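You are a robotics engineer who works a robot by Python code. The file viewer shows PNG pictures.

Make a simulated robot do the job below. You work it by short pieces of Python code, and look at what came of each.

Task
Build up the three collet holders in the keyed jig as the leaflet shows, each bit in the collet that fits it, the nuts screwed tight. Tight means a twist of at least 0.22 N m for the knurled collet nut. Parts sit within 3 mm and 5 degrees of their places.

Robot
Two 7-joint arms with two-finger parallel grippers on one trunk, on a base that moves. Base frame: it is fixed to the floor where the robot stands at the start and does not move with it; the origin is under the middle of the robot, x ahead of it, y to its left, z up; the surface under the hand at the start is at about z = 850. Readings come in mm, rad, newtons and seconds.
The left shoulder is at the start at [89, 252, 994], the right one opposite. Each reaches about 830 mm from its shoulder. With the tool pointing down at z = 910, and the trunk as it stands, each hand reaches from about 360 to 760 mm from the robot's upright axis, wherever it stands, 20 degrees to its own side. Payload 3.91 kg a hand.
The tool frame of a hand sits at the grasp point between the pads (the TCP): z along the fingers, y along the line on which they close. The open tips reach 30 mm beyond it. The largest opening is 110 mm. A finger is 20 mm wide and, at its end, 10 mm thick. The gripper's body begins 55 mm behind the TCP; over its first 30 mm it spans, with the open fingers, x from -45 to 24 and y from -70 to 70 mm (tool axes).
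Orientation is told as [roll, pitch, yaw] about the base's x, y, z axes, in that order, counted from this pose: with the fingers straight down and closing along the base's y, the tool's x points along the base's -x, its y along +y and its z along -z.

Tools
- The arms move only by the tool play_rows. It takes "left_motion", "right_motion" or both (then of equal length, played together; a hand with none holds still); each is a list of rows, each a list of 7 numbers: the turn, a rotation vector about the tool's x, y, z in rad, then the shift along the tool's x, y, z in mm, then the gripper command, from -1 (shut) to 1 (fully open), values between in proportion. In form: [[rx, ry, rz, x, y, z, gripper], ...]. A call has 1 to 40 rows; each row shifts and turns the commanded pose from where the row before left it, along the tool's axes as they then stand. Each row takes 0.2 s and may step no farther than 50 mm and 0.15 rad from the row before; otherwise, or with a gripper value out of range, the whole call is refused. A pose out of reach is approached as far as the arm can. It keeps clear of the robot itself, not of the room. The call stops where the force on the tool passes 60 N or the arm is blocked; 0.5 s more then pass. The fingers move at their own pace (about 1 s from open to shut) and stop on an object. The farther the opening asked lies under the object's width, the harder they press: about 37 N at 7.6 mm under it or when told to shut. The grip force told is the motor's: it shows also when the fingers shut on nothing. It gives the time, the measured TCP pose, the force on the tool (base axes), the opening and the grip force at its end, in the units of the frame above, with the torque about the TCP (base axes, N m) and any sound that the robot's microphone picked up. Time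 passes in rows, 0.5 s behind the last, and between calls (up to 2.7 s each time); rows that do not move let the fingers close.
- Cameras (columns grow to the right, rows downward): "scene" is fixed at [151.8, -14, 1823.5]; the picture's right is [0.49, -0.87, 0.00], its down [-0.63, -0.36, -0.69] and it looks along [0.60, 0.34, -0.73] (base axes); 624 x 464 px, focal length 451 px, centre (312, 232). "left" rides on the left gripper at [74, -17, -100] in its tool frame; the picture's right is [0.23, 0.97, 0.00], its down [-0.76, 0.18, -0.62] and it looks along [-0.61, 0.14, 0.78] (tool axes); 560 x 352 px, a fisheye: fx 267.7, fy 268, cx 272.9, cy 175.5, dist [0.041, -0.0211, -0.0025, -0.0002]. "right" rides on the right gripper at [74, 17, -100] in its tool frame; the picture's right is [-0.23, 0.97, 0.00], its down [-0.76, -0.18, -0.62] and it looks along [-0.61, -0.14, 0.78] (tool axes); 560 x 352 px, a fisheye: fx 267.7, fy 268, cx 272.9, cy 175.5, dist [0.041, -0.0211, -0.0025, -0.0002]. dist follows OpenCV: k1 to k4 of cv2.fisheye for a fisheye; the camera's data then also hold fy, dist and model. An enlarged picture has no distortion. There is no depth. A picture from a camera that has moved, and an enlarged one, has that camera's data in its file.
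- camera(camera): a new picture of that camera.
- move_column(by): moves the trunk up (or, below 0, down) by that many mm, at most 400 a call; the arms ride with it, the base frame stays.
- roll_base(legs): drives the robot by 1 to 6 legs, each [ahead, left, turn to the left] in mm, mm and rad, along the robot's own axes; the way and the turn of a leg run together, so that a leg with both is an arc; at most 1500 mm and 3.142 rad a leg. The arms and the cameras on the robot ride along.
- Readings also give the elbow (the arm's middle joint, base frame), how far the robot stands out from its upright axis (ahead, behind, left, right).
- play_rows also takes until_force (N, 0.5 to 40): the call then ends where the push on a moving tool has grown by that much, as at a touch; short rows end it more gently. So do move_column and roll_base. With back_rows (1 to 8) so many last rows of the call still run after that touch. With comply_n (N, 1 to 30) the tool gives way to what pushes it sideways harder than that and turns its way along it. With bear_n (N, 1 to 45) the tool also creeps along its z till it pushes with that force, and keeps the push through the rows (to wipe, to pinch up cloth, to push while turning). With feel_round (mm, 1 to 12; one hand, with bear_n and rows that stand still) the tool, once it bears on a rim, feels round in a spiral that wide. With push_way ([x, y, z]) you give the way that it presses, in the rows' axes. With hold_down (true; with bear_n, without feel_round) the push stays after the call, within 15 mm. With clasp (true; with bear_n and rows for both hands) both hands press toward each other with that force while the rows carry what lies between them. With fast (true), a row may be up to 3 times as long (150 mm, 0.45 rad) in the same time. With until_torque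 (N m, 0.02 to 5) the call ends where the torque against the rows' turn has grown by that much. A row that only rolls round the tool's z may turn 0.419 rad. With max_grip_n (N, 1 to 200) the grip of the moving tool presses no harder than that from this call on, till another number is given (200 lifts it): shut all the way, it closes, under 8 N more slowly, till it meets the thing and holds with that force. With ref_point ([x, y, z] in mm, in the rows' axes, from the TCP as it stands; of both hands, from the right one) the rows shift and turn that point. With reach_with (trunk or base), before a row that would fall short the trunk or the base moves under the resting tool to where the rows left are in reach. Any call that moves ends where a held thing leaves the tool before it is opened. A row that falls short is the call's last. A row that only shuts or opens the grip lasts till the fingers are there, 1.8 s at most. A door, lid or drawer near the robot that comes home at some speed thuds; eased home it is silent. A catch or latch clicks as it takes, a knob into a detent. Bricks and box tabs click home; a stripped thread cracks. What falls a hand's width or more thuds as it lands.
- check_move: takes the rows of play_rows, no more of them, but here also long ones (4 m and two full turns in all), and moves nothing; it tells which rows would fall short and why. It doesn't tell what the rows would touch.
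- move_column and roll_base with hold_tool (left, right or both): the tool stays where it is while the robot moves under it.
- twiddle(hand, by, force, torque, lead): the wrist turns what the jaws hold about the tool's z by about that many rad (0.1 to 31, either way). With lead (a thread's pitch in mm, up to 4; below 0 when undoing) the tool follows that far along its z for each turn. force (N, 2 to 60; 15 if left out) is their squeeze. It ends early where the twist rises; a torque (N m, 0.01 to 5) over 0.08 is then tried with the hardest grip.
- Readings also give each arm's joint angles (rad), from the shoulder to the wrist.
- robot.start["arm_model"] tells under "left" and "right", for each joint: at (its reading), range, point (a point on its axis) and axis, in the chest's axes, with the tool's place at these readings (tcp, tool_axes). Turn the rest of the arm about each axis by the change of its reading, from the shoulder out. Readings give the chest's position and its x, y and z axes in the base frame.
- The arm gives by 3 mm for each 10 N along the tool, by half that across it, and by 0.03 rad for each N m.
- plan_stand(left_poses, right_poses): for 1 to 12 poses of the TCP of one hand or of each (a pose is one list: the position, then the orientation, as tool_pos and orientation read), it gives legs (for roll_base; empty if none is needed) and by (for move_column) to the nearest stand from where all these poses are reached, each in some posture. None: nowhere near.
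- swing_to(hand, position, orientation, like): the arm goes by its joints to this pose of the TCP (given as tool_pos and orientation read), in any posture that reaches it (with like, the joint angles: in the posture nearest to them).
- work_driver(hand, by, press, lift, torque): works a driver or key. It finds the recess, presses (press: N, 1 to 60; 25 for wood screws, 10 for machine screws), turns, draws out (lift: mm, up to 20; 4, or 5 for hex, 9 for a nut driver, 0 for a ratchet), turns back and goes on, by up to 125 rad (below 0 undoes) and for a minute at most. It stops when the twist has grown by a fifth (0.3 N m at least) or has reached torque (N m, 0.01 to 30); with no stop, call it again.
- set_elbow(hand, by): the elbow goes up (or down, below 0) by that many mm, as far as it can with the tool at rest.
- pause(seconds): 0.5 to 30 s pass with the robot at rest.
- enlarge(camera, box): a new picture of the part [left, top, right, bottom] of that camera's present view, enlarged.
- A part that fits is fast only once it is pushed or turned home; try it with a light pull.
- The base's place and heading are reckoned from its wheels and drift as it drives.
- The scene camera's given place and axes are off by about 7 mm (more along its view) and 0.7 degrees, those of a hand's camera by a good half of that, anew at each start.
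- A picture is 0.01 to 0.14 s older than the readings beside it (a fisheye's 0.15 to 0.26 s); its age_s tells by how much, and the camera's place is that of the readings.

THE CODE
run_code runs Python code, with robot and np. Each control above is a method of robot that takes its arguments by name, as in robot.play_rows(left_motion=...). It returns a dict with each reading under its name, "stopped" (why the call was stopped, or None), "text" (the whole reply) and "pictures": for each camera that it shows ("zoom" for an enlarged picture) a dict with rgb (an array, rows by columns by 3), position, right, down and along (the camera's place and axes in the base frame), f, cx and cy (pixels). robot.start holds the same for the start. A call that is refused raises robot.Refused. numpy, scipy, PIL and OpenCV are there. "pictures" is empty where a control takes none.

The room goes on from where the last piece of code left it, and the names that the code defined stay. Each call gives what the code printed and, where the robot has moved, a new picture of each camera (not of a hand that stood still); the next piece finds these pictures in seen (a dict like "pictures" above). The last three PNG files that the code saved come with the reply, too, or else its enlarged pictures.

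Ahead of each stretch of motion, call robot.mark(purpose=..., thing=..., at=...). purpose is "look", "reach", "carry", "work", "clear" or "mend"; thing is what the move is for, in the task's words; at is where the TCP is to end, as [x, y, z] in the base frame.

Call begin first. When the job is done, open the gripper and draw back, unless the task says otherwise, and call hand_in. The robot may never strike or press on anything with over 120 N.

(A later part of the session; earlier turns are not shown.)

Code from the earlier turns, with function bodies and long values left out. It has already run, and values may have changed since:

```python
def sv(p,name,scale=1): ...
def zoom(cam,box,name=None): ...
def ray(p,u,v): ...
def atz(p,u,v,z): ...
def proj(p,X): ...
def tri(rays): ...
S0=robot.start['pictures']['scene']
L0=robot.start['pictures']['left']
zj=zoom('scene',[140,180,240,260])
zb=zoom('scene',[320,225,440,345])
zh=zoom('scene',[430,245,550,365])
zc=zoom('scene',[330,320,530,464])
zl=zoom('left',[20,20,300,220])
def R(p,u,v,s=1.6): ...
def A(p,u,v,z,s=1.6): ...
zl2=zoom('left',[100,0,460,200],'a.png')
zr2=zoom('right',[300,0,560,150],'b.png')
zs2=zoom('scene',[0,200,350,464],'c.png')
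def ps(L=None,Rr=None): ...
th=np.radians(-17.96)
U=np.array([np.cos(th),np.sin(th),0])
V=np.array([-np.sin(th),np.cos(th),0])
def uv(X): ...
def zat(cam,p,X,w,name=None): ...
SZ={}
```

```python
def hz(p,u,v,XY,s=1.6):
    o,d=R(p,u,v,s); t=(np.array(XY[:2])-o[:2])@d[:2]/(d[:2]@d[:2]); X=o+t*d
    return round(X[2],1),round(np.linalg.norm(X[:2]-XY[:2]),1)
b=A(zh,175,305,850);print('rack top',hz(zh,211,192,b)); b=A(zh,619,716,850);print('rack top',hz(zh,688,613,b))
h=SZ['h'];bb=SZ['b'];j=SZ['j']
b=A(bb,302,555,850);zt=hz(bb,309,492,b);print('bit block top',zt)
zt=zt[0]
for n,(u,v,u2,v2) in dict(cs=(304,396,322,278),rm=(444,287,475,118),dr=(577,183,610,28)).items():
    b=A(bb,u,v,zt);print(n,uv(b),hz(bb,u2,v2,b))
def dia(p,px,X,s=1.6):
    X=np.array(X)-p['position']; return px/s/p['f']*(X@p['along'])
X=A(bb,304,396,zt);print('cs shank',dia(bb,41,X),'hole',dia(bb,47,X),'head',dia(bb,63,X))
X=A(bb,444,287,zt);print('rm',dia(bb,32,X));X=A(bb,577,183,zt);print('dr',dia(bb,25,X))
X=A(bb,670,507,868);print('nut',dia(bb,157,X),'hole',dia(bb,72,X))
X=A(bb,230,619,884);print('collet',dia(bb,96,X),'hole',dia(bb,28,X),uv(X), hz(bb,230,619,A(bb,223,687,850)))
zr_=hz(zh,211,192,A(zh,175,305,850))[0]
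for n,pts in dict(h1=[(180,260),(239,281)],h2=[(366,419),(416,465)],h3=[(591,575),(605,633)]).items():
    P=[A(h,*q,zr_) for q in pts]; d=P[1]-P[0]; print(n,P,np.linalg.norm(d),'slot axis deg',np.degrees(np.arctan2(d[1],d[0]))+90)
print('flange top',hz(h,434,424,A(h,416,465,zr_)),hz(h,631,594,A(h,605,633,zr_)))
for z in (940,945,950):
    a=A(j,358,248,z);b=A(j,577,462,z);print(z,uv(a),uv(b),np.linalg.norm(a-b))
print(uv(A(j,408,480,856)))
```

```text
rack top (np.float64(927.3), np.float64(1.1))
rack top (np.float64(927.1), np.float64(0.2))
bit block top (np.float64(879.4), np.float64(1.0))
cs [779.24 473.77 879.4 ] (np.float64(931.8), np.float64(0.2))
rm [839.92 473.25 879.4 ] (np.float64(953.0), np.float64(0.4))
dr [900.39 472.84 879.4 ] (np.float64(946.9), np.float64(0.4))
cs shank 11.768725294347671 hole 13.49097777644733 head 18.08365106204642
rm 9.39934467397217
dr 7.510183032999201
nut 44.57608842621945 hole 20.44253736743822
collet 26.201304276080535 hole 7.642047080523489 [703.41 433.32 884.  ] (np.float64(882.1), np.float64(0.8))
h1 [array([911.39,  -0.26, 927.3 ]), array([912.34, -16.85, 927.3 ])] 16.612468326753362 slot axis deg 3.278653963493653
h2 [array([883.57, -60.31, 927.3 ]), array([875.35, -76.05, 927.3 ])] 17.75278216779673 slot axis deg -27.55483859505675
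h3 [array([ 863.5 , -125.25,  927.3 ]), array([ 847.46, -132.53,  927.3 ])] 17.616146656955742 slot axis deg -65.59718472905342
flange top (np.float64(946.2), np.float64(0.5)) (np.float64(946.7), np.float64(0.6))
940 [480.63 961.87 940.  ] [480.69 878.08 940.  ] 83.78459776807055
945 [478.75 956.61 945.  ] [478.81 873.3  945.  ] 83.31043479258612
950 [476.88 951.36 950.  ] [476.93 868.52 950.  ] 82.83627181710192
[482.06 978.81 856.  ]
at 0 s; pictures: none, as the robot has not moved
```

```python
from scipy.spatial.transform import Rotation as Ro
from scipy.optimize import least_squares
AM=robot.start['arm_model']
R0T=np.diag([-1.,1,-1])
def Rof(rpy): return Ro.from_euler('xyz',rpy).as_matrix()@R0T
def rpyof(M): return Ro.from_matrix(M@R0T).as_euler('xyz')
def rod(a,t):
    K=np.array([[0,-a[2],a[1]],[a[2],0,-a[0]],[-a[1],a[0],0]]);return np.eye(3)+np.sin(t)*K+(1-np.cos(t))*K@K
def fk(q,hand='left'):
    m=AM[hand];Rm=np.eye(3);t=np.zeros(3);P=[];AX=[]
    for i in range(7):
        p=np.array(m['point'][i]);a=np.array(m['axis'][i]);a=a/np.linalg.norm(a)
        P.append(Rm@p+t);AX.append(Rm@a)
        Ri=rod(a,q[i]-m['at'][i]); t=Rm@(p-Ri@p)+t; Rm=Rm@Ri
    return Rm@np.array(m['tcp'])+t, Rm@np.array(m['tool_axes']).T, np.array(P),np.array(AX)
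st=robot.start
Cp=np.array(st['chest position']);CR=np.array(st['chest axes']).T
p,M,P,_=fk(st['left_joint angles']);print(Cp+CR@p,CR@M,(CR@P.T).T+Cp)
lo,hi=np.array(AM['left']['range']).T
def ik(pt,Rt,q0,hand='left',it=60,marg=0.05):
    q=np.array(q0,float)
    for k in range(it):
        p,M,P,AX=fk(q,hand)
        e=np.r_[(pt-p)/300,Ro.from_matrix(Rt@M.T).as_rotvec()]
        if np.linalg.norm(e)<1e-3 and k>8: break
        J=np.r_[np.cross(AX,p-P).T/300,AX.T]
        Ji=J.T@np.linalg.inv(J@J.T+0.003*np.eye(6))
        x=(q-(lo+hi)/2)/((hi-lo)/2)
        dq=Ji@e+(np.eye(7)-Ji@J)@(-0.3*x**5)*(k<it-15)
        dq*=min(1,0.4/(np.abs(dq).max()+1e-9)); q=np.clip(q+dq,lo+marg,hi-marg)
    return q,np.linalg.norm(e)
q=np.array(st['left_joint angles']);q[3]=0.035;p,M,P,_=fk(q);print('max sh-wrist',np.linalg.norm(P[5]-P[1]))
for q4 in (0.2,0.4,0.6,0.8,1.0,2.5):
    q[3]=q4;p,M,P,_=fk(q);print(q4,np.linalg.norm(P[5]-P[1]))
print(robot.check_move(left_motion=[[0,0,0,-400,0,100,1]])['text'])
```

```text
[ 427.77  257.32 1194.48] [[-1. -0.  0.]
 [-0.  1. -0.]
 [-0. -0. -1.]] [[  89.37  181.5   994.73]
 [  89.37  251.5   994.73]
 [ 115.3   308.49 1072.49]
 [ 197.22  421.72 1261.31]
 [ 274.71  382.04 1315.91]
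 [ 427.63  257.35 1384.37]
 [ 427.72  257.34 1329.41]]
max sh-wrist 640.959647690995
0.2 642.8006321627123
0.4 639.1802541317038
0.6 629.1837441686753
0.8 612.9114886311376
1.0 590.5269684962163
2.5 259.8380544693357
left hand would fall short: row 1 (row 1: joint 2, 6 at its end (1 is at the shoulder); short by 333.0 mm and 0.0 rad; no clear posture reaches the last pose from here; it does with the base 200.0 mm ahead and 0.0 to the left and the trunk moved by 150.0; with reach_with the robot looks for a place from which the rows are in reach)
at 0 s; pictures: scene
```

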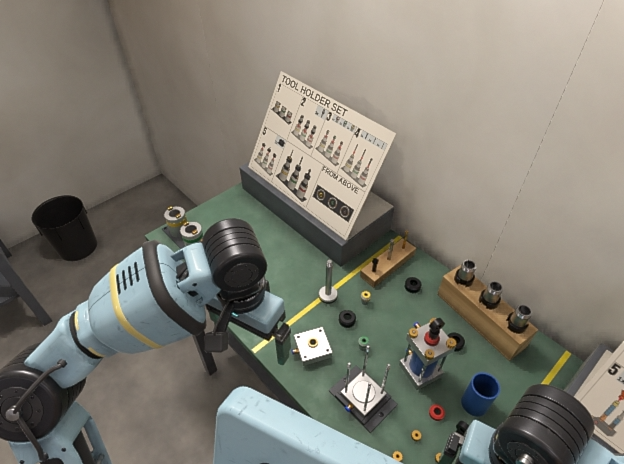

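```python
def Rz(a): return rod(np.array([0,0,1.]),a)
def Ry(a): return rod(np.array([0,1.,0]),a)
def W(u,v,z): return u*U+v*V+np.array([0,0,z])
rng=np.random.default_rng(0)
def sols(X,rpy,Cp,CR,n=12):
    out=[]
    for k in range(n):
        q,e=ik(CR.T@(X-Cp),CR.T@Rof(rpy),rng.uniform(lo,hi),it=50)
        if e<3e-3:
            mg=np.minimum(q-lo,hi-q); out.append((mg.min(),q))
    return sorted(out,key=lambda t:-t[0])
T={'jY':(W(478,955,1020),0),'jYh':(W(478,955,1130),0),'jR':(W(478,790,1020),0),'jRh':(W(478,790,1120),0),'h3':(W(874,127,970),-.4),'h3h':(W(874,127,1090),-.4),'dr':(W(900,473,935),-.4),'nutB':(W(833,382,885),0),'nutC':(W(772,206,885),0),'red':(W(692,14,895),0)}
import time
t0=time.time()
for (bu,bv,hd) in [(180,330,-50),(170,330,-65),(200,300,-35)]:
    B=W(bu,bv,0);Rb=Rz(np.radians(hd));Cp_=B+Rb@np.array([35,0,1226]);CR_=Rb@Ry(np.radians(10))
    print(bu,bv,hd,'shoulder',uv(Cp_+CR_@np.array([20,252,0])))
    for n,(X,pit) in T.items():
        s=sols(X,[0,pit,th],Cp_,CR_,8)
        print('  ',n,len(s),*[(round(a,2),b) for a,b in s[:2]])
print(time.time()-t0)
```

```text
180 330 -50 shoulder [ 360.05  514.6  1222.53]
   jY 6 (np.float64(0.67), array([ 2.3 ,  1.01,  1.39,  1.75, -1.81, -1.23, -2.19])) (np.float64(0.42), array([ 2.55,  0.98,  1.31,  1.75, -1.94, -1.09, -2.14]))
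   jYh 0
   jR 3 (np.float64(0.15), array([1.62, 0.62, 1.64, 2.36, 1.64, 1.64, 0.72])) (np.float64(0.11), array([-1.04,  0.31,  1.59,  2.36,  1.41, -1.9 ,  0.06]))
   jRh 3 (np.float64(0.2), array([ 2.03,  0.58,  1.21,  2.32, -1.88, -1.55, -2.38])) (np.float64(0.2), array([2.05, 0.58, 1.21, 2.32, 1.26, 1.53, 0.77]))
   h3 3 (np.float64(0.68), array([ 1.76,  0.29, -1.89,  0.99,  1.35, -1.2 ,  1.36])) (np.float64(0.35), array([ 1.19,  0.06, -0.49,  0.99,  0.15, -1.66,  0.88]))
   h3h 5 (np.float64(0.62), array([ 1.93,  0.31, -1.82,  1.02,  1.44, -1.38,  1.29])) (np.float64(0.56), array([ 2.02,  0.28, -2.01,  1.02, -1.54,  1.29, -1.85]))
   dr 6 (np.float64(0.88), array([ 1.55,  1.24, -1.66,  1.64,  1.12, -1.1 ,  1.11])) (np.float64(0.63), array([ 1.77,  1.22, -1.94,  1.64,  1.17, -1.03,  1.15]))
   nutB 5 (np.float64(0.47), array([ 1.08,  0.92, -1.01,  1.48, -1.95,  1.53, -2.12])) (np.float64(0.09), array([ 1.85, -0.31,  2.2 ,  1.48, -1.75, -0.99, -0.53]))
   nutC 4 (np.float64(0.68), array([ 1.52,  0.57, -1.66,  1.36,  1.42, -1.33,  1.38])) (np.float64(0.23), array([ 1.03,  0.41, -0.81,  1.36,  0.84, -1.77,  1.17]))
   red 5 (np.float64(0.35), array([ 1.49, -0.05, -1.54,  0.77, -1.78,  1.42, -1.76])) (np.float64(0.35), array([ 1.45, -0.05, -1.45,  0.77, -1.87,  1.45, -1.77]))
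170 330 -65 shoulder [ 391.7   461.71 1222.53]
   jY 5 (np.float64(0.42), array([1.2 , 1.47, 2.09, 1.54, 1.62, 1.59, 0.94])) (np.float64(0.39), array([-0.67,  1.68, -2.18,  1.54, -1.65, -1.45, -2.2 ]))
   jYh 3 (np.float64(0.17), array([ 2.15,  1.51,  0.9 ,  1.5 , -1.57, -1.84, -2.2 ])) (np.float64(0.05), array([ 0.49,  2.51, -2.45,  1.5 ,  0.28,  1.  ,  1.55]))
   jR 2 (np.float64(0.3), array([ 2.27,  1.06,  1.3 ,  2.22, -1.66, -1.27, -2.48])) (np.float64(0.3), array([ 1.7 ,  1.09,  1.64,  2.22, -1.53, -1.56, -2.49]))
   jRh 3 (np.float64(0.34), array([2.63, 0.84, 0.86, 2.18, 1.12, 1.25, 0.81])) (np.float64(0.19), array([-0.39,  2.37, -2.3 ,  2.18, -2.09, -1.15, -2.27]))
   h3 5 (np.float64(0.58), array([ 1.55,  0.79, -1.49,  1.37, -2.09,  1.43, -1.69])) (np.float64(0.2), array([ 1.  , -0.14,  0.42,  1.37,  2.53,  1.7 , -2.8 ]))
   h3h 5 (np.float64(0.6), array([ 2.05,  0.77, -1.93,  1.39,  1.41, -1.41,  1.45])) (np.float64(0.59), array([ 2.04,  0.77, -1.92,  1.39,  1.4 , -1.41,  1.44]))
   dr 7 (np.float64(0.73), array([ 1.43,  1.66, -1.62,  1.78, -2.01,  1.  , -2.01])) (np.float64(0.7), array([-0.45,  1.33,  0.47,  1.78, -2.13,  1.22, -2.14]))
   nutB 4 (np.float64(0.77), array([ 1.13,  1.4 , -1.31,  1.68, -1.71,  1.24, -2.03])) (np.float64(0.75), array([ 1.03,  1.39, -1.19,  1.68,  1.41, -1.26,  1.11]))
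   nutC 4 (np.float64(0.64), array([ 1.34,  0.99, -1.46,  1.64, -1.8 ,  1.36, -1.67])) (np.float64(0.61), array([ 1.7 ,  0.97, -1.95,  1.64, -1.63,  1.15, -1.63]))
   red 3 (np.float64(0.67), array([ 1.55,  0.44, -1.67,  1.24,  1.46, -1.34,  1.64])) (np.float64(0.59), array([ 1.72,  0.39, -1.98,  1.24, -1.45,  1.17, -1.5 ]))
200 300 -35 shoulder [ 326.14  524.91 1222.53]
   jY 6 (np.float64(0.69), array([2.28, 0.72, 1.63, 1.75, 1.22, 1.1 , 1.07])) (np.float64(0.43), array([1.7 , 0.69, 1.61, 1.75, 1.61, 1.57, 0.99]))
   jYh 4 (np.float64(0.5), array([ 2.17,  0.65,  1.33,  1.71, -1.9 , -1.5 , -2.09])) (np.float64(0.31), array([ 1.94,  0.7 ,  1.3 ,  1.71, -1.74, -1.7 , -2.14]))
   jR 7 (np.float64(0.17), array([ 1.68,  0.25,  1.6 ,  2.34, -1.52, -1.6 , -2.29])) (np.float64(0.17), array([1.7 , 0.25, 1.61, 2.34, 1.62, 1.59, 0.84]))
   jRh 2 (np.float64(0.22), array([ 2.36,  0.16,  1.46,  2.3 , -2.05, -1.18, -2.1 ])) (np.float64(0.05), array([ 1.61,  2.44, -1.22,  2.3 , -1.32,  1.69, -2.95]))
   h3 1 (np.float64(0.07), array([ 1.27, -0.33, -0.27,  0.68, -0.17, -1.49,  0.71]))
   h3h 3 (np.float64(0.35), array([ 1.82, -0.05, -1.58,  0.72,  1.28, -1.43,  1.09])) (np.float64(0.35), array([ 1.78, -0.06, -1.47,  0.72, -1.98,  1.47, -2.07]))
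   dr 2 (np.float64(0.09), array([-1.06,  2.46,  0.62,  1.47,  1.52, -0.68,  1.14])) (np.float64(0.09), array([-1.04,  2.48,  0.59,  1.47, -1.6 ,  0.66, -2.  ]))
   nutB 2 (np.float64(0.69), array([ 1.65,  0.62, -1.88,  1.29,  1.59, -1.2 ,  0.98])) (np.float64(0.05), array([ 0.86,  0.15, -0.18,  1.29,  0.25, -1.95,  0.44]))
   nutC 3 (np.float64(0.51), array([ 1.37,  0.24, -1.4 ,  1.16, -1.94,  1.5 , -1.94])) (np.float64(0.5), array([ 1.36,  0.24, -1.38,  1.16, -1.95,  1.51, -1.94]))
   red 0
4.110888242721558
at 0 s; pictures: none, as the robot has not moved
```

```python
c1=A(zc,440,372,850);c2=A(zc,347,248,850);c3=A(zc,562,308,850);cc=(c2+c3)/2
print('cyl',uv(c1),uv(c2),uv(c3),uv(cc),hz(zc,540,25,cc),hz(zc,485,228,c1))
b=A(zb,180,425,864);print('rod',uv(b),hz(zb,187,225,b))
b=A(zc,260,388,885);print('tie',uv(b),hz(zc,292,249,b))
b=A(zc,166,300,885);print('tie',uv(b),hz(zc,190,157,b))
print('blue',uv(np.array([678.4,-121.2,933.5])),'red collet',uv(np.array([663,-200.6,880])),'green',uv(A(zc,169,126,882)))
SZ['l1']=zoom('scene',[272,140,322,205],'a.png');SZ['l2']=zoom('scene',[308,180,362,226],'b.png')
SZ['n']=zoom('scene',[325,285,405,355],'c.png')
```

```text
cyl [618.45 193.62 850.  ] [634.19 260.27 850.  ] [683.42 174.77 850.  ] [658.8  217.52 850.  ] (np.float64(1061.4), np.float64(3.1)) (np.float64(980.4), np.float64(4.2))
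rod [645.98 510.12 864.  ] (np.float64(994.9), np.float64(0.7))
tie [539.18 235.75 885.  ] (np.float64(1009.9), np.float64(1.7))
tie [538.93 290.32 885.  ] (np.float64(1010.2), np.float64(0.7))
blue [682.72  93.89 933.5 ] red collet [692.55  13.61 880.  ] green [604.68 349.07 882.  ]
at 0 s; pictures: a.png, b.png, c.png
```

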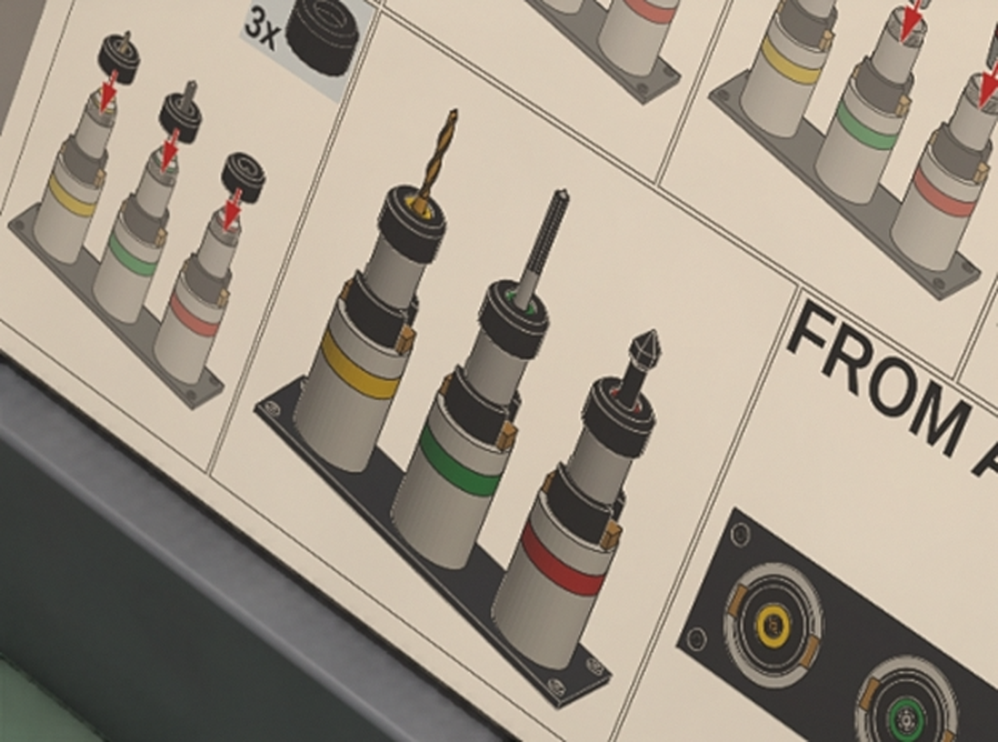

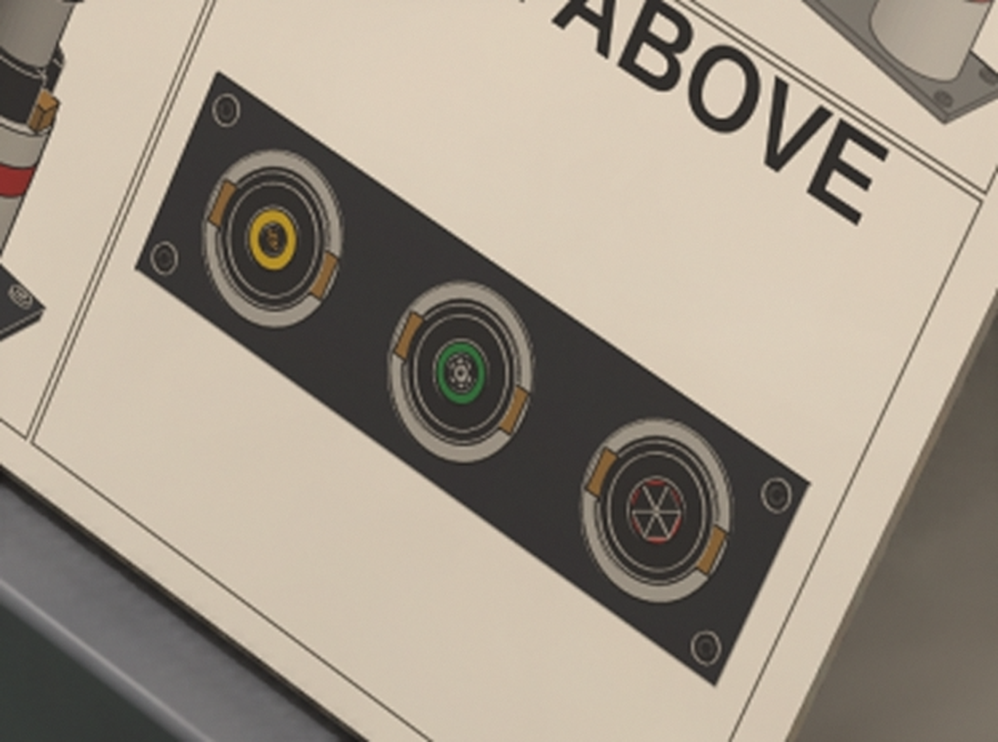

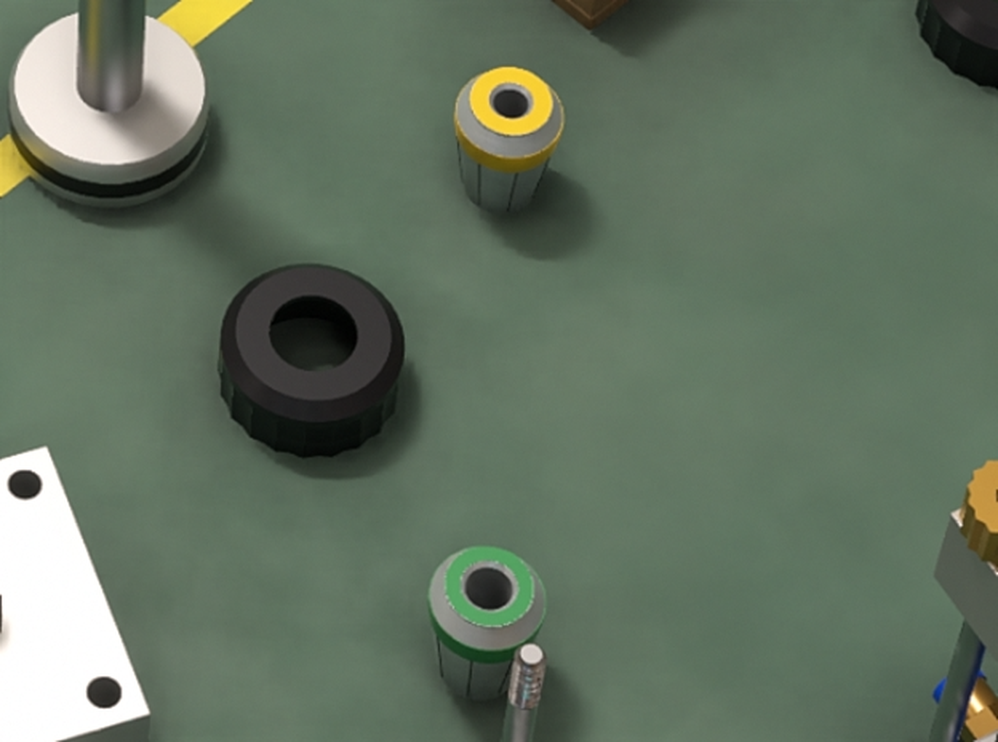

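```python
robot.mark(purpose='reach',thing='collet holder',at=[427,257,1404])
st=robot.move_column(by=210); print(st['text'])
```

```text
time: 3.1
left_tool_pos: [427.6, 257.3, 1402.4]
left_orientation: [-0.003, 0.002, 0.0]
left_wrist_force: [0.3, 0.1, 0.4]
left_torque: [-0.03, 0.01, -0.01]
left_finger_gap: 110.3
left_finger_force: 0.0
left_joint angles: [-0.206, 2.559, 1.122, 1.299, 2.339, -1.976, 0.677]
left_elbow: [198.9, 412.9, 1450.3]
right_tool_pos: [413.1, -133.9, 1365.9]
right_orientation: [0.0, 0.003, 0.0]
right_wrist_force: [-0.4, 0.8, 0.6]
right_torque: [-0.03, 0.01, 0.02]
right_finger_gap: 109.8
right_finger_force: 0.1
right_joint angles: [2.597, 0.452, -1.485, 1.428, -0.949, 2.011, -1.993]
right_elbow: [277.7, -372.0, 1411.6]
trunk travel left (down, up): [-463.0, 51.0]
robot x, y, heading: [-0.8, -2.1, -0.002]
stands out: [481.0, 280.0, 492.0, 440.0]
chest position: [21.9, 0.7, 1213.2]
chest axes: [[0.9475, 0.0, -0.3197], [0.0, 1.0, 0.0], [0.3197, 0.0, 0.9475]]
at 3 s; pictures: scene, right, left
```

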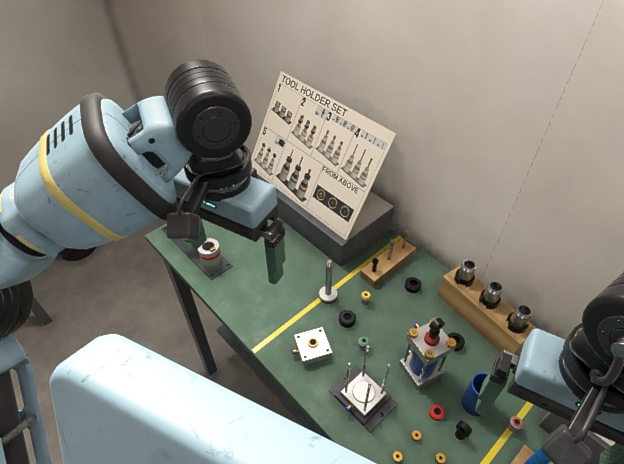

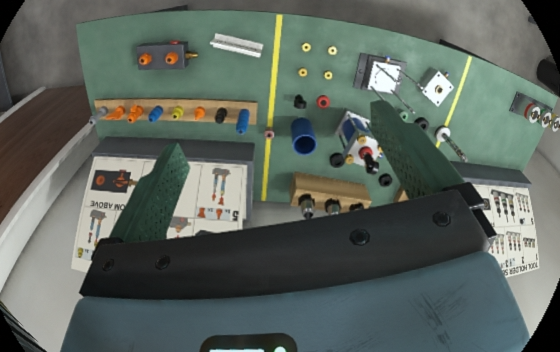

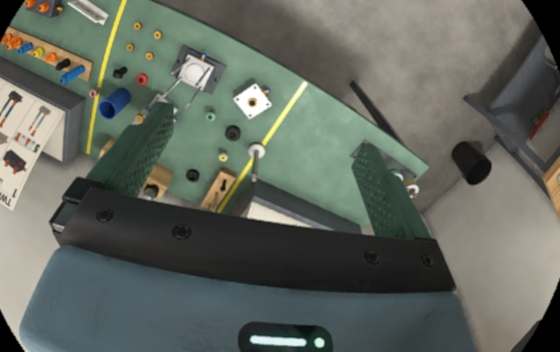

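```python
S1,L1,R1=seen['scene'],seen['left'],seen['right']; st1=st
SZ['jr']=zoom('scene',[175,228,245,283]);SZ['red']=zoom('scene',[455,380,545,450])
zl3=zoom('left',[100,0,460,200],'a.png');zr3=zoom('right',[300,0,560,150],'b.png');zr4=zoom('right',[260,100,400,230],'c.png')
```

```text
at 3 s; pictures: a.png, b.png, c.png
```

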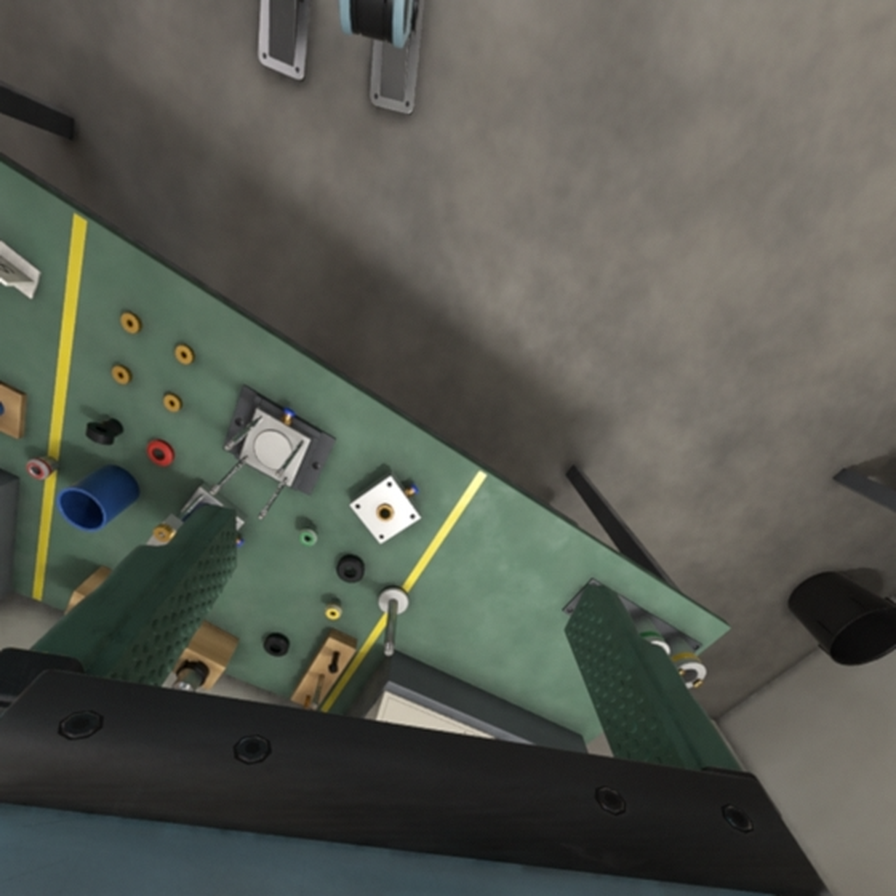

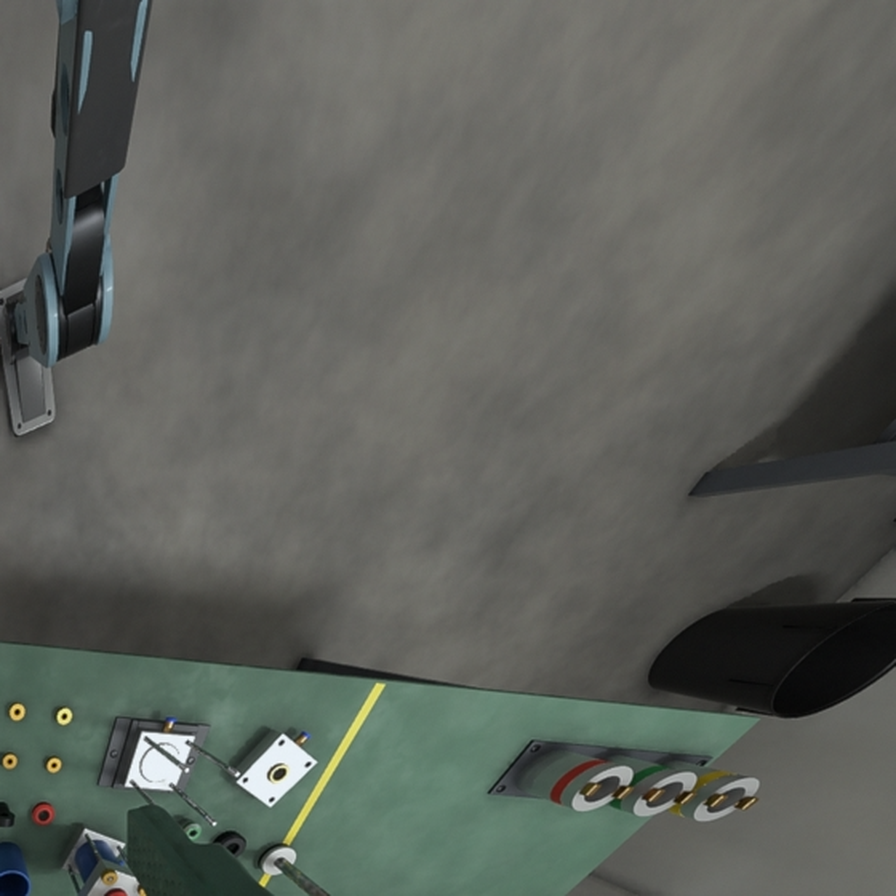

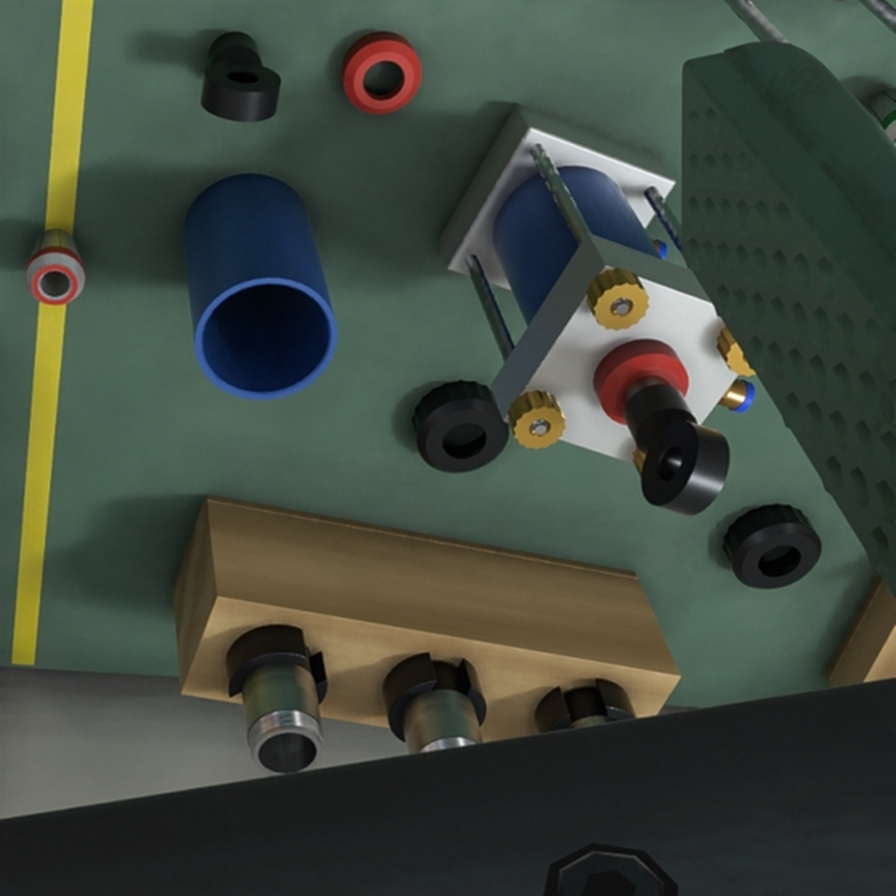

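```python
X,e=tri([R(zl2,598,556),ray(S1,219,331)]);print('apron',uv(X),e)
print('knee',tri([R(zl3,375,40),R(zr3,78,352)]))
print('eye',uv(tri([R(zr4,688,470),R(zc,535,45)])[0]),'h3 top',uv(tri([R(zr4,286,747),R(h,758,482)])[0]),'nutC',uv(tri([R(zr4,464,438),R(zh,288,590)])[0]))
print('jigY',uv(tri([R(zr3,726,797),R(j,358,248)])[0]),'jigG',uv(tri([R(zr3,665,793),R(j,577,462)])[0]))
def chest(bu,bv,hd):
    Rb=Rz(np.radians(hd));return W(bu,bv,0)+Rb@np.array([22.7,2.8,1213]),Rb@Ry(np.arcsin(0.3197))
def best(X,rpy,Cp,CR,seeds=None):
    out=[]
    for q2 in (0.5,1.2,2.2):
      for q1 in (1.0,1.7):
        q,e=ik(CR.T@(X-Cp),CR.T@Rof(rpy),[q1,q2,-1.5,1.3,1.4,-1.4,0.5],it=60)
        if e<3e-3 and q[2]<0 and q[5]<0: out.append((np.minimum(q-lo,hi-q).min(),q))
    return max(out,key=lambda t:t[0]) if out else (-1,None)
T={'jY':(W(478,955,1020),0,1.2),'jYh':(W(478,955,1140),0,1.2),'jR':(W(478,790,1020),0,1.2),'jRh':(W(478,790,1120),0,1.2),'jRt':(W(478,790,1000),-.3,1.2),'h3':(W(874,127,985),-.3,-.4),'h3h':(W(874,127,1120),-.3,-.4),'dr':(W(900,473,945),-.3,-.3),'nutB':(W(833,382,885),0,-.3),'nutC':(W(772,206,885),0,-1.6),'red':(W(692,14,895),0,-.3),'grn':(W(605,349,895),0,-1.)}
for (bu,bv,hd) in [(190,240,-42),(200,220,-38),(200,200,-35),(190,210,-42),(180,250,-50)]:
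    Cp_,CR_=chest(bu,bv,hd)
    print(bu,bv,hd,'shoulder',uv(Cp_+CR_@np.array([20,252,0])))
    for n,(X,pit,yw) in T.items():
        m,q=best(X,[0,pit,yw],Cp_,CR_);print('  ',n,round(m,2),q)
```

```text
apron [406.8  703.6  710.46] [np.float64(3.743781750369482), np.float64(3.7437817503693607)]
knee (array([118.22, 116.22, 438.51]), [np.float64(5.172313484930884), np.float64(5.1723134849308785)])
eye [ 647.2   217.03 1058.24] h3 top [874.48 129.46 974.42] nutC [754.48 201.81 890.96]
jigY [481.76 971.97 928.33] jigG [482.16 886.17 930.07]
190 240 -42 shoulder [ 331.84  455.73 1206.61]
   jY 0.21 [ 1.16  2.36 -1.71  1.44  2.25 -1.04  0.79]
   jYh 0.17 [ 1.6   2.4  -1.26  1.37  1.76 -1.71  0.95]
   jR -1 None
   jRh -1 None
   jRt -1 None
   h3 0.6 [ 1.79  0.33 -1.5   1.04  1.21 -1.4   1.06]
   h3h 0.43 [ 2.03  0.31 -1.5   0.99  1.36 -1.57  1.  ]
   dr 0.79 [ 1.66  1.14 -1.48  1.45  1.27 -1.22  0.8 ]
   nutB 0.67 [ 1.63  0.95 -1.57  1.43  1.44 -1.34  0.93]
   nutC 0.61 [ 1.64  0.59 -1.57  1.43  1.38 -1.4  -0.01]
   red 0.45 [ 1.66  0.05 -1.57  1.06  1.37 -1.45  1.45]
   grn 0.22 [ 1.32  1.11 -1.36  2.3   1.18 -1.5   0.91]
200 220 -38 shoulder [ 326.44  445.1  1206.61]
   jY 0.29 [ 1.12  2.28 -1.63  1.38  2.25 -1.07  0.77]
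   jYh 0.27 [ 1.56  2.3  -1.23  1.3   1.76 -1.71  0.92]
   jR 0.08 [ 1.66  2.49 -1.54  2.08  1.68 -1.38  1.44]
   jRh 0.07 [ 1.69  2.49 -1.23  2.02  1.81 -1.69  1.44]
   jRt 0.08 [ 1.3   2.49 -1.56  2.27  1.37 -1.03  1.79]
   h3 0.61 [ 1.79  0.28 -1.5   1.05  1.21 -1.4   1.05]
   h3h 0.44 [ 2.03  0.26 -1.5   1.    1.37 -1.57  0.99]
   dr 0.78 [ 1.66  1.07 -1.47  1.42  1.27 -1.22  0.76]
   nutB 0.66 [ 1.63  0.89 -1.56  1.41  1.44 -1.35  0.89]
   nutC 0.6 [ 1.64  0.55 -1.58  1.43  1.37 -1.41 -0.03]
   red 0.42 [ 1.66  0.02 -1.58  1.09  1.36 -1.45  1.45]
   grn 0.22 [ 1.33  1.08 -1.37  2.29  1.17 -1.51  0.86]
200 200 -35 shoulder [ 314.49  431.41 1206.61]
   jY 0.38 [ 1.69  2.18 -1.56  1.28  1.73 -1.46  0.91]
   jYh 0.34 [ 1.44  2.21 -1.19  1.2   1.82 -1.67  0.87]
   jR 0.17 [ 1.65  2.4  -1.52  2.01  1.69 -1.39  1.42]
   jRh 0.16 [ 1.65  2.4  -1.22  1.96  1.81 -1.67  1.41]
   jRt 0.16 [ 1.55  2.4  -1.58  2.2   1.32 -1.25  1.7 ]
   h3 0.62 [ 1.79  0.25 -1.5   1.02  1.21 -1.39  1.01]
   h3h 0.45 [ 2.02  0.23 -1.49  0.98  1.37 -1.56  0.95]
   dr 0.79 [ 1.67  1.01 -1.47  1.35  1.28 -1.22  0.69]
   nutB 0.65 [ 1.63  0.84 -1.55  1.35  1.44 -1.36  0.83]
   nutC 0.6 [ 1.64  0.52 -1.58  1.41  1.37 -1.41 -0.08]
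   red 0.41 [ 1.65  0.01 -1.56  1.11  1.34 -1.46  1.42]
   grn 0.24 [ 1.34  1.07 -1.37  2.27  1.18 -1.51  0.79]
190 210 -42 shoulder [ 331.84  425.73 1206.61]
   jY 0.27 [ 1.23  2.3  -1.72  1.28  2.24 -1.12  0.72]
   jYh 0.23 [ 1.56  2.34 -1.27  1.2   1.77 -1.7   0.84]
   jR -1 None
   jRh -1 None
   jRt -1 None
   h3 0.6 [ 1.79  0.43 -1.5   1.15  1.21 -1.41  1.08]
   h3h 0.43 [ 2.03  0.41 -1.5   1.11  1.37 -1.58  1.02]
   dr 0.81 [ 1.66  1.19 -1.48  1.44  1.3  -1.2   0.74]
   nutB 0.68 [ 1.63  1.01 -1.57  1.45  1.45 -1.33  0.88]
   nutC 0.62 [ 1.64  0.67 -1.58  1.5   1.38 -1.39 -0.02]
   red 0.56 [ 1.66  0.16 -1.58  1.21  1.37 -1.45  1.5 ]
   grn 0.18 [ 1.28  1.21 -1.33  2.33  1.18 -1.46  0.84]
180 250 -50 shoulder [ 350.48  443.89 1206.61]
   jY 0.09 [ 1.25  2.48 -1.87  1.41  2.28 -1.04  0.72]
   jYh -1 None
   jR -1 None
   jRh -1 None
   jRt -1 None
   h3 0.59 [ 1.79  0.54 -1.5   1.19  1.21 -1.42  1.14]
   h3h 0.41 [ 2.03  0.52 -1.51  1.15  1.36 -1.6   1.08]
   dr 0.82 [ 1.65  1.34 -1.51  1.54  1.29 -1.18  0.84]
   nutB 0.71 [ 1.62  1.14 -1.59  1.53  1.47 -1.3   0.97]
   nutC 0.63 [ 1.63  0.78 -1.58  1.54  1.39 -1.38  0.05]
   red 0.56 [ 1.66  0.24 -1.56  1.2   1.37 -1.44  1.54]
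   grn 0.15 [ 1.24  1.28 -1.32  2.37  1.17 -1.44  0.96]
at 3 s; pictures: none, as the robot has not moved
```

```python
bu,bv,hd=205,185,-32
Cp_,CR_=chest(bu,bv,hd);Xg=W(810,285,1190);yw=-0.40
m,q=best(Xg,[0,-0.3,yw],Cp_,CR_);print(m,q)
B=W(bu,bv,0);Rb=Rz(np.radians(hd));Xr=Rb.T@(Xg-B)+np.array([-0.8,-2.1,0]);print(Xr)
robot.mark(purpose='reach',thing='collet holder',at=Xg.tolist())
st=robot.swing_to(hand='left',position=Xr.tolist(),orientation=[0,-0.3,yw-np.radians(hd)],like=q.tolist());print(st['text'])
if st['stopped'] is None:
    t=np.radians(hd);G=np.array([[np.sin(t)/t,-(1-np.cos(t))/t],[(1-np.cos(t))/t,np.sin(t)/t]]);al=np.linalg.solve(G,B[:2]+[0.8,2.1])
    st=robot.roll_base(legs=[[float(al[0]),float(al[1]),float(t)]]);print(st['text'])
```

```text
0.33133964330163734 [ 2.19  0.71 -1.5   1.58  1.54 -1.68  1.01]
[ 561.87  241.69 1190.  ]
time: 9.0
left_tool_pos: [560.7, 241.8, 1188.9]
left_orientation: [-0.001, -0.301, 0.158]
left_wrist_force: [0.3, 0.3, -0.5]
left_torque: [-0.04, 0.01, -0.01]
left_finger_gap: 110.3
left_finger_force: 0.1
left_joint angles: [2.129, 0.709, -1.421, 1.581, 1.494, -1.714, 1.014]
left_elbow: [307.4, 444.3, 1278.6]
right_tool_pos: [411.2, -132.9, 1368.3]
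right_orientation: [0.0, 0.0, 0.0]
right_wrist_force: [0.0, -0.5, -1.1]
right_torque: [0.0, 0.01, -0.02]
right_finger_gap: 109.8
right_finger_force: 0.1
right_joint angles: [2.597, 0.452, -1.485, 1.429, -0.949, 2.009, -1.993]
right_elbow: [276.3, -374.0, 1408.0]
trunk travel left (down, up): [-463.0, 51.0]
robot x, y, heading: [-0.9, -2.1, -0.002]
stands out: [589.0, 280.0, 519.0, 440.0]
chest position: [21.7, 0.2, 1213.7]
chest axes: [[0.9484, 0.0, -0.317], [0.0, 1.0, -0.0001], [0.317, 0.0001, 0.9484]]
time: 11.4
left_tool_pos: [859.1, 18.3, 1191.1]
left_orientation: [-0.001, -0.304, -0.402]
left_wrist_force: [0.5, -0.1, 1.1]
left_torque: [0.0, -0.01, -0.01]
left_finger_gap: 110.3
left_finger_force: 0.2
left_joint angles: [2.131, 0.709, -1.421, 1.58, 1.496, -1.716, 1.012]
left_elbow: [750.6, 327.1, 1273.8]
right_tool_pos: [530.9, -220.1, 1368.5]
right_orientation: [0.003, -0.001, -0.562]
right_wrist_force: [0.2, -0.8, 0.0]
right_torque: [0.02, -0.04, 0.0]
right_finger_gap: 109.8
right_finger_force: 0.1
right_joint angles: [2.597, 0.452, -1.485, 1.429, -0.949, 2.009, -1.993]
right_elbow: [292.3, -347.8, 1411.3]
trunk travel left (down, up): [-463.0, 51.0]
robot x, y, heading: [257.4, 113.3, -0.559]
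stands out: [588.0, 280.0, 518.0, 441.0]
chest position: [272.8, 100.0, 1213.7]
chest axes: [[0.8035, -0.5044, -0.3161], [0.5318, 0.8469, 0.0004], [0.2675, -0.1685, 0.9487]]
at 11 s; pictures: scene, right, left
```

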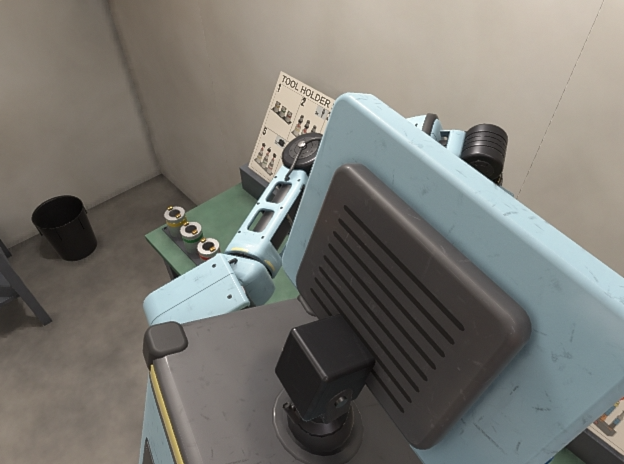

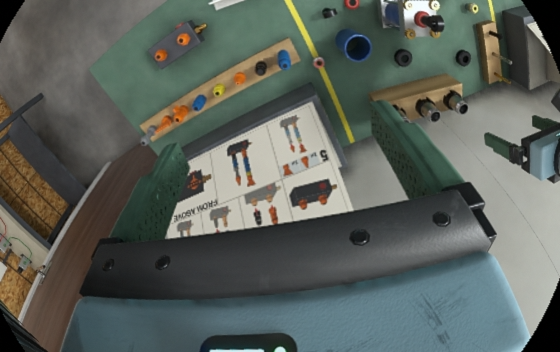

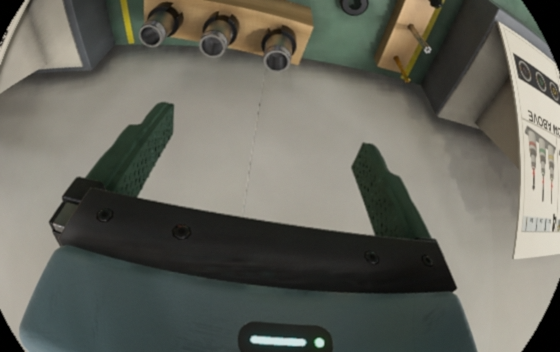

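```python
L2,R2,S2=seen['left'],seen['right'],seen['scene'];st2=st
fa=zoom('left',[105,90,195,180],'a.png');fb=zoom('left',[335,130,425,220],'b.png');hh=zoom('left',[130,0,320,90],'c.png')
print(fa['f'],fb['f'],hh['f'])
```

```text
1266.1 1397.7 624.9
at 11 s; pictures: a.png, b.png, c.png
```

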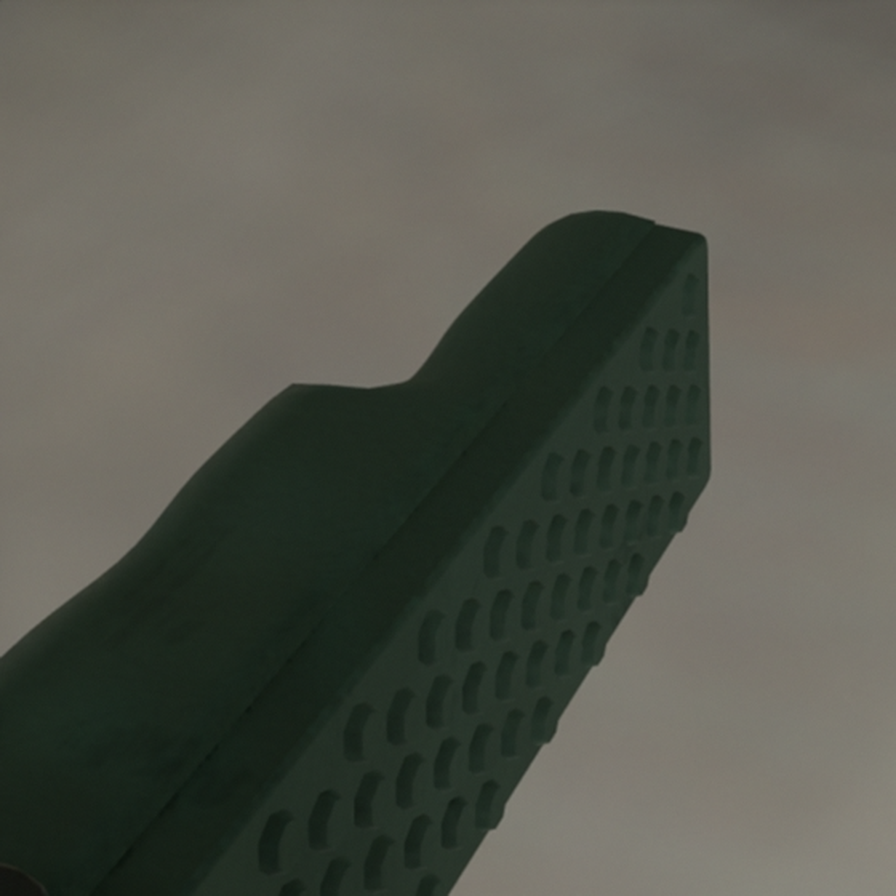

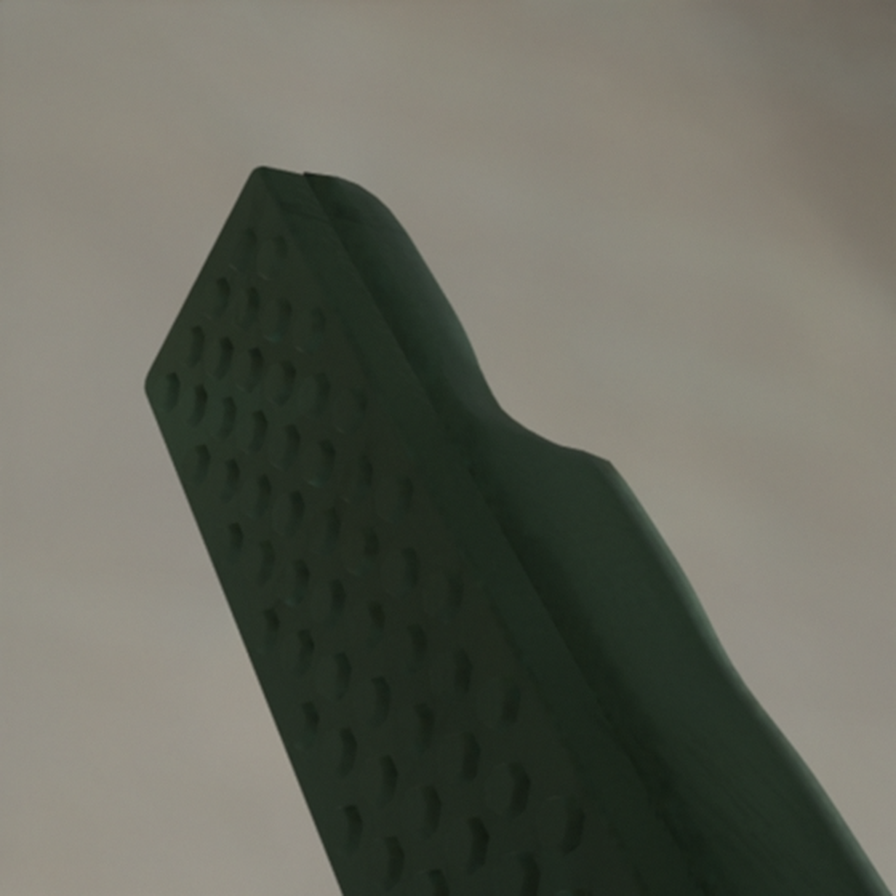

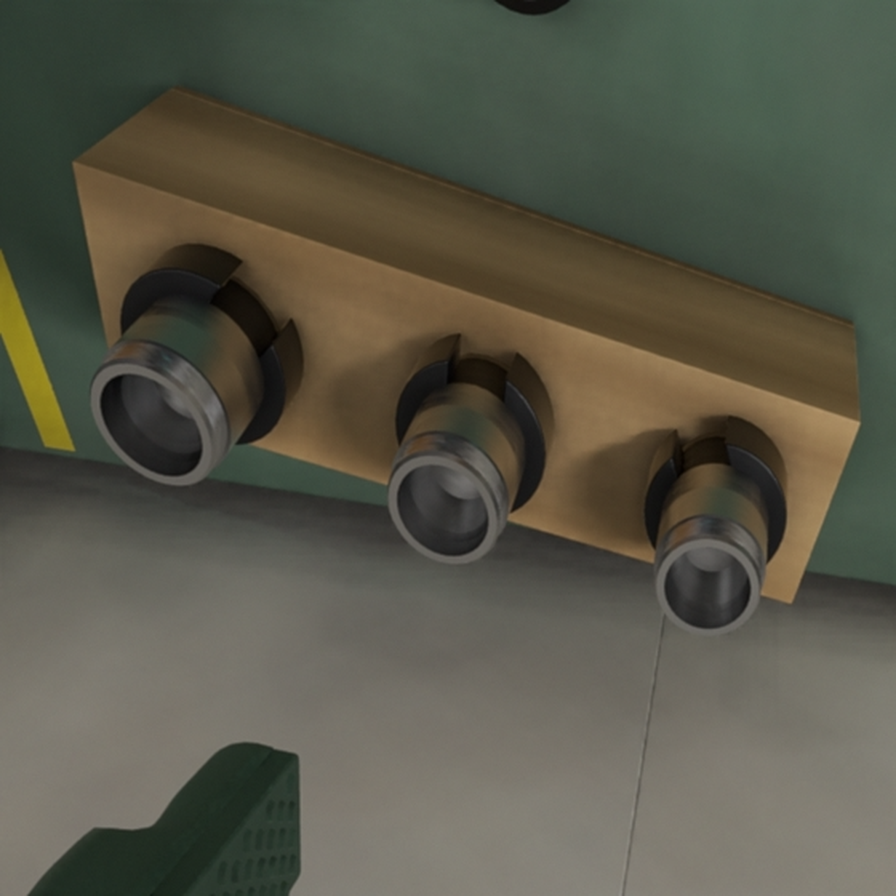

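```python
np.set_printoptions(precision=3)
def camM(p): return np.array([p['right'],p['down'],p['along']]).T
for s_,p in ((robot.start,L0),(st1,L1),(st2,L2),(st2,fa),(st2,fb)):
    M=Rof(s_['left_orientation']);print(M.T@(p['position']-np.array(s_['left_tool_pos'])),np.round((M.T@camM(p)).T.ravel(),4).tolist())
from scipy.ndimage import map_coordinates, gaussian_filter
def edgepts(p,a,b,s=1.6,n=25,w=6):
    a=(np.array(a)+.5)/s-.5;b=(np.array(b)+.5)/s-.5
    img=gaussian_filter(p['rgb'].astype(float),(0.8,0.8,0));d=(b-a)/np.linalg.norm(b-a);nn=np.array([-d[1],d[0]]);out=[]
    ts=np.arange(-w,w+.01,.1)
    for f in np.linspace(0,1,n):
        c=a+(b-a)*f;P=c+ts[:,None]*nn
        v=np.stack([map_coordinates(img[...,k],[P[:,1],P[:,0]],order=3,mode='nearest') for k in range(3)],1)
        g=np.linalg.norm(np.gradient(v,axis=0),axis=1);out.append(P[np.argmax(g)])
    return np.array(out)
def fitline(P):
    c=P.mean(0);d=np.linalg.svd(P-c)[2][0];n=np.array([-d[1],d[0]]);return np.r_[n,-n@c]
M=Rof(st2['left_orientation']);P=np.array(st2['left_tool_pos'])
for p,pts,y in ((fa,[(707,235),(711,480),(655,222)],-55.15),(fb,[(257,164),(143,386),(304,173)],55.15)):
    for q in pts:
        o,d=R(p,*q);o=M.T@(o-P);d=M.T@d
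        print(q,'at z=30',o+d*(30-o[2])/d[2],'at y',o+d*(y-o[1])/d[1])
```

```text
[ 73.6   -16.9   -99.683] [0.2268, 0.974, -0.0009, -0.7613, 0.1767, -0.6239, -0.6075, 0.1422, 0.7815]
[  72.802  -17.503 -101.003] [0.2288, 0.9735, -0.0021, -0.7602, 0.1773, -0.6251, -0.6081, 0.1446, 0.7806]
[  74.139  -18.244 -100.902] [0.2265, 0.974, 0.0014, -0.7622, 0.1781, -0.6224, -0.6065, 0.1399, 0.7827]
[  74.139  -18.244 -100.902] [0.2265, 0.974, 0.0014, -0.7622, 0.1781, -0.6224, -0.6065, 0.1399, 0.7827]
[  74.139  -18.244 -100.902] [0.2265, 0.974, 0.0014, -0.7622, 0.1781, -0.6224, -0.6065, 0.1399, 0.7827]
(707, 235) at z=30 [  8.771 -58.179  30.   ] at y [ 13.728 -55.15   20.073]
(711, 480) at z=30 [-10.388 -58.104  30.   ] at y [ -4.123 -55.15   20.298]
(655, 222) at z=30 [  8.914 -61.569  30.   ] at y [ 18.578 -55.15   10.605]
(257, 164) at z=30 [ 9.158 51.212 30.   ] at y [ 5.474 55.15  37.422]
(143, 386) at z=30 [-10.094  51.351  30.   ] at y [-14.693  55.15   37.146]
(304, 173) at z=30 [ 9.229 54.632 30.   ] at y [ 8.768 55.15  30.93 ]
at 11 s; pictures: none, as the robot has not moved
```

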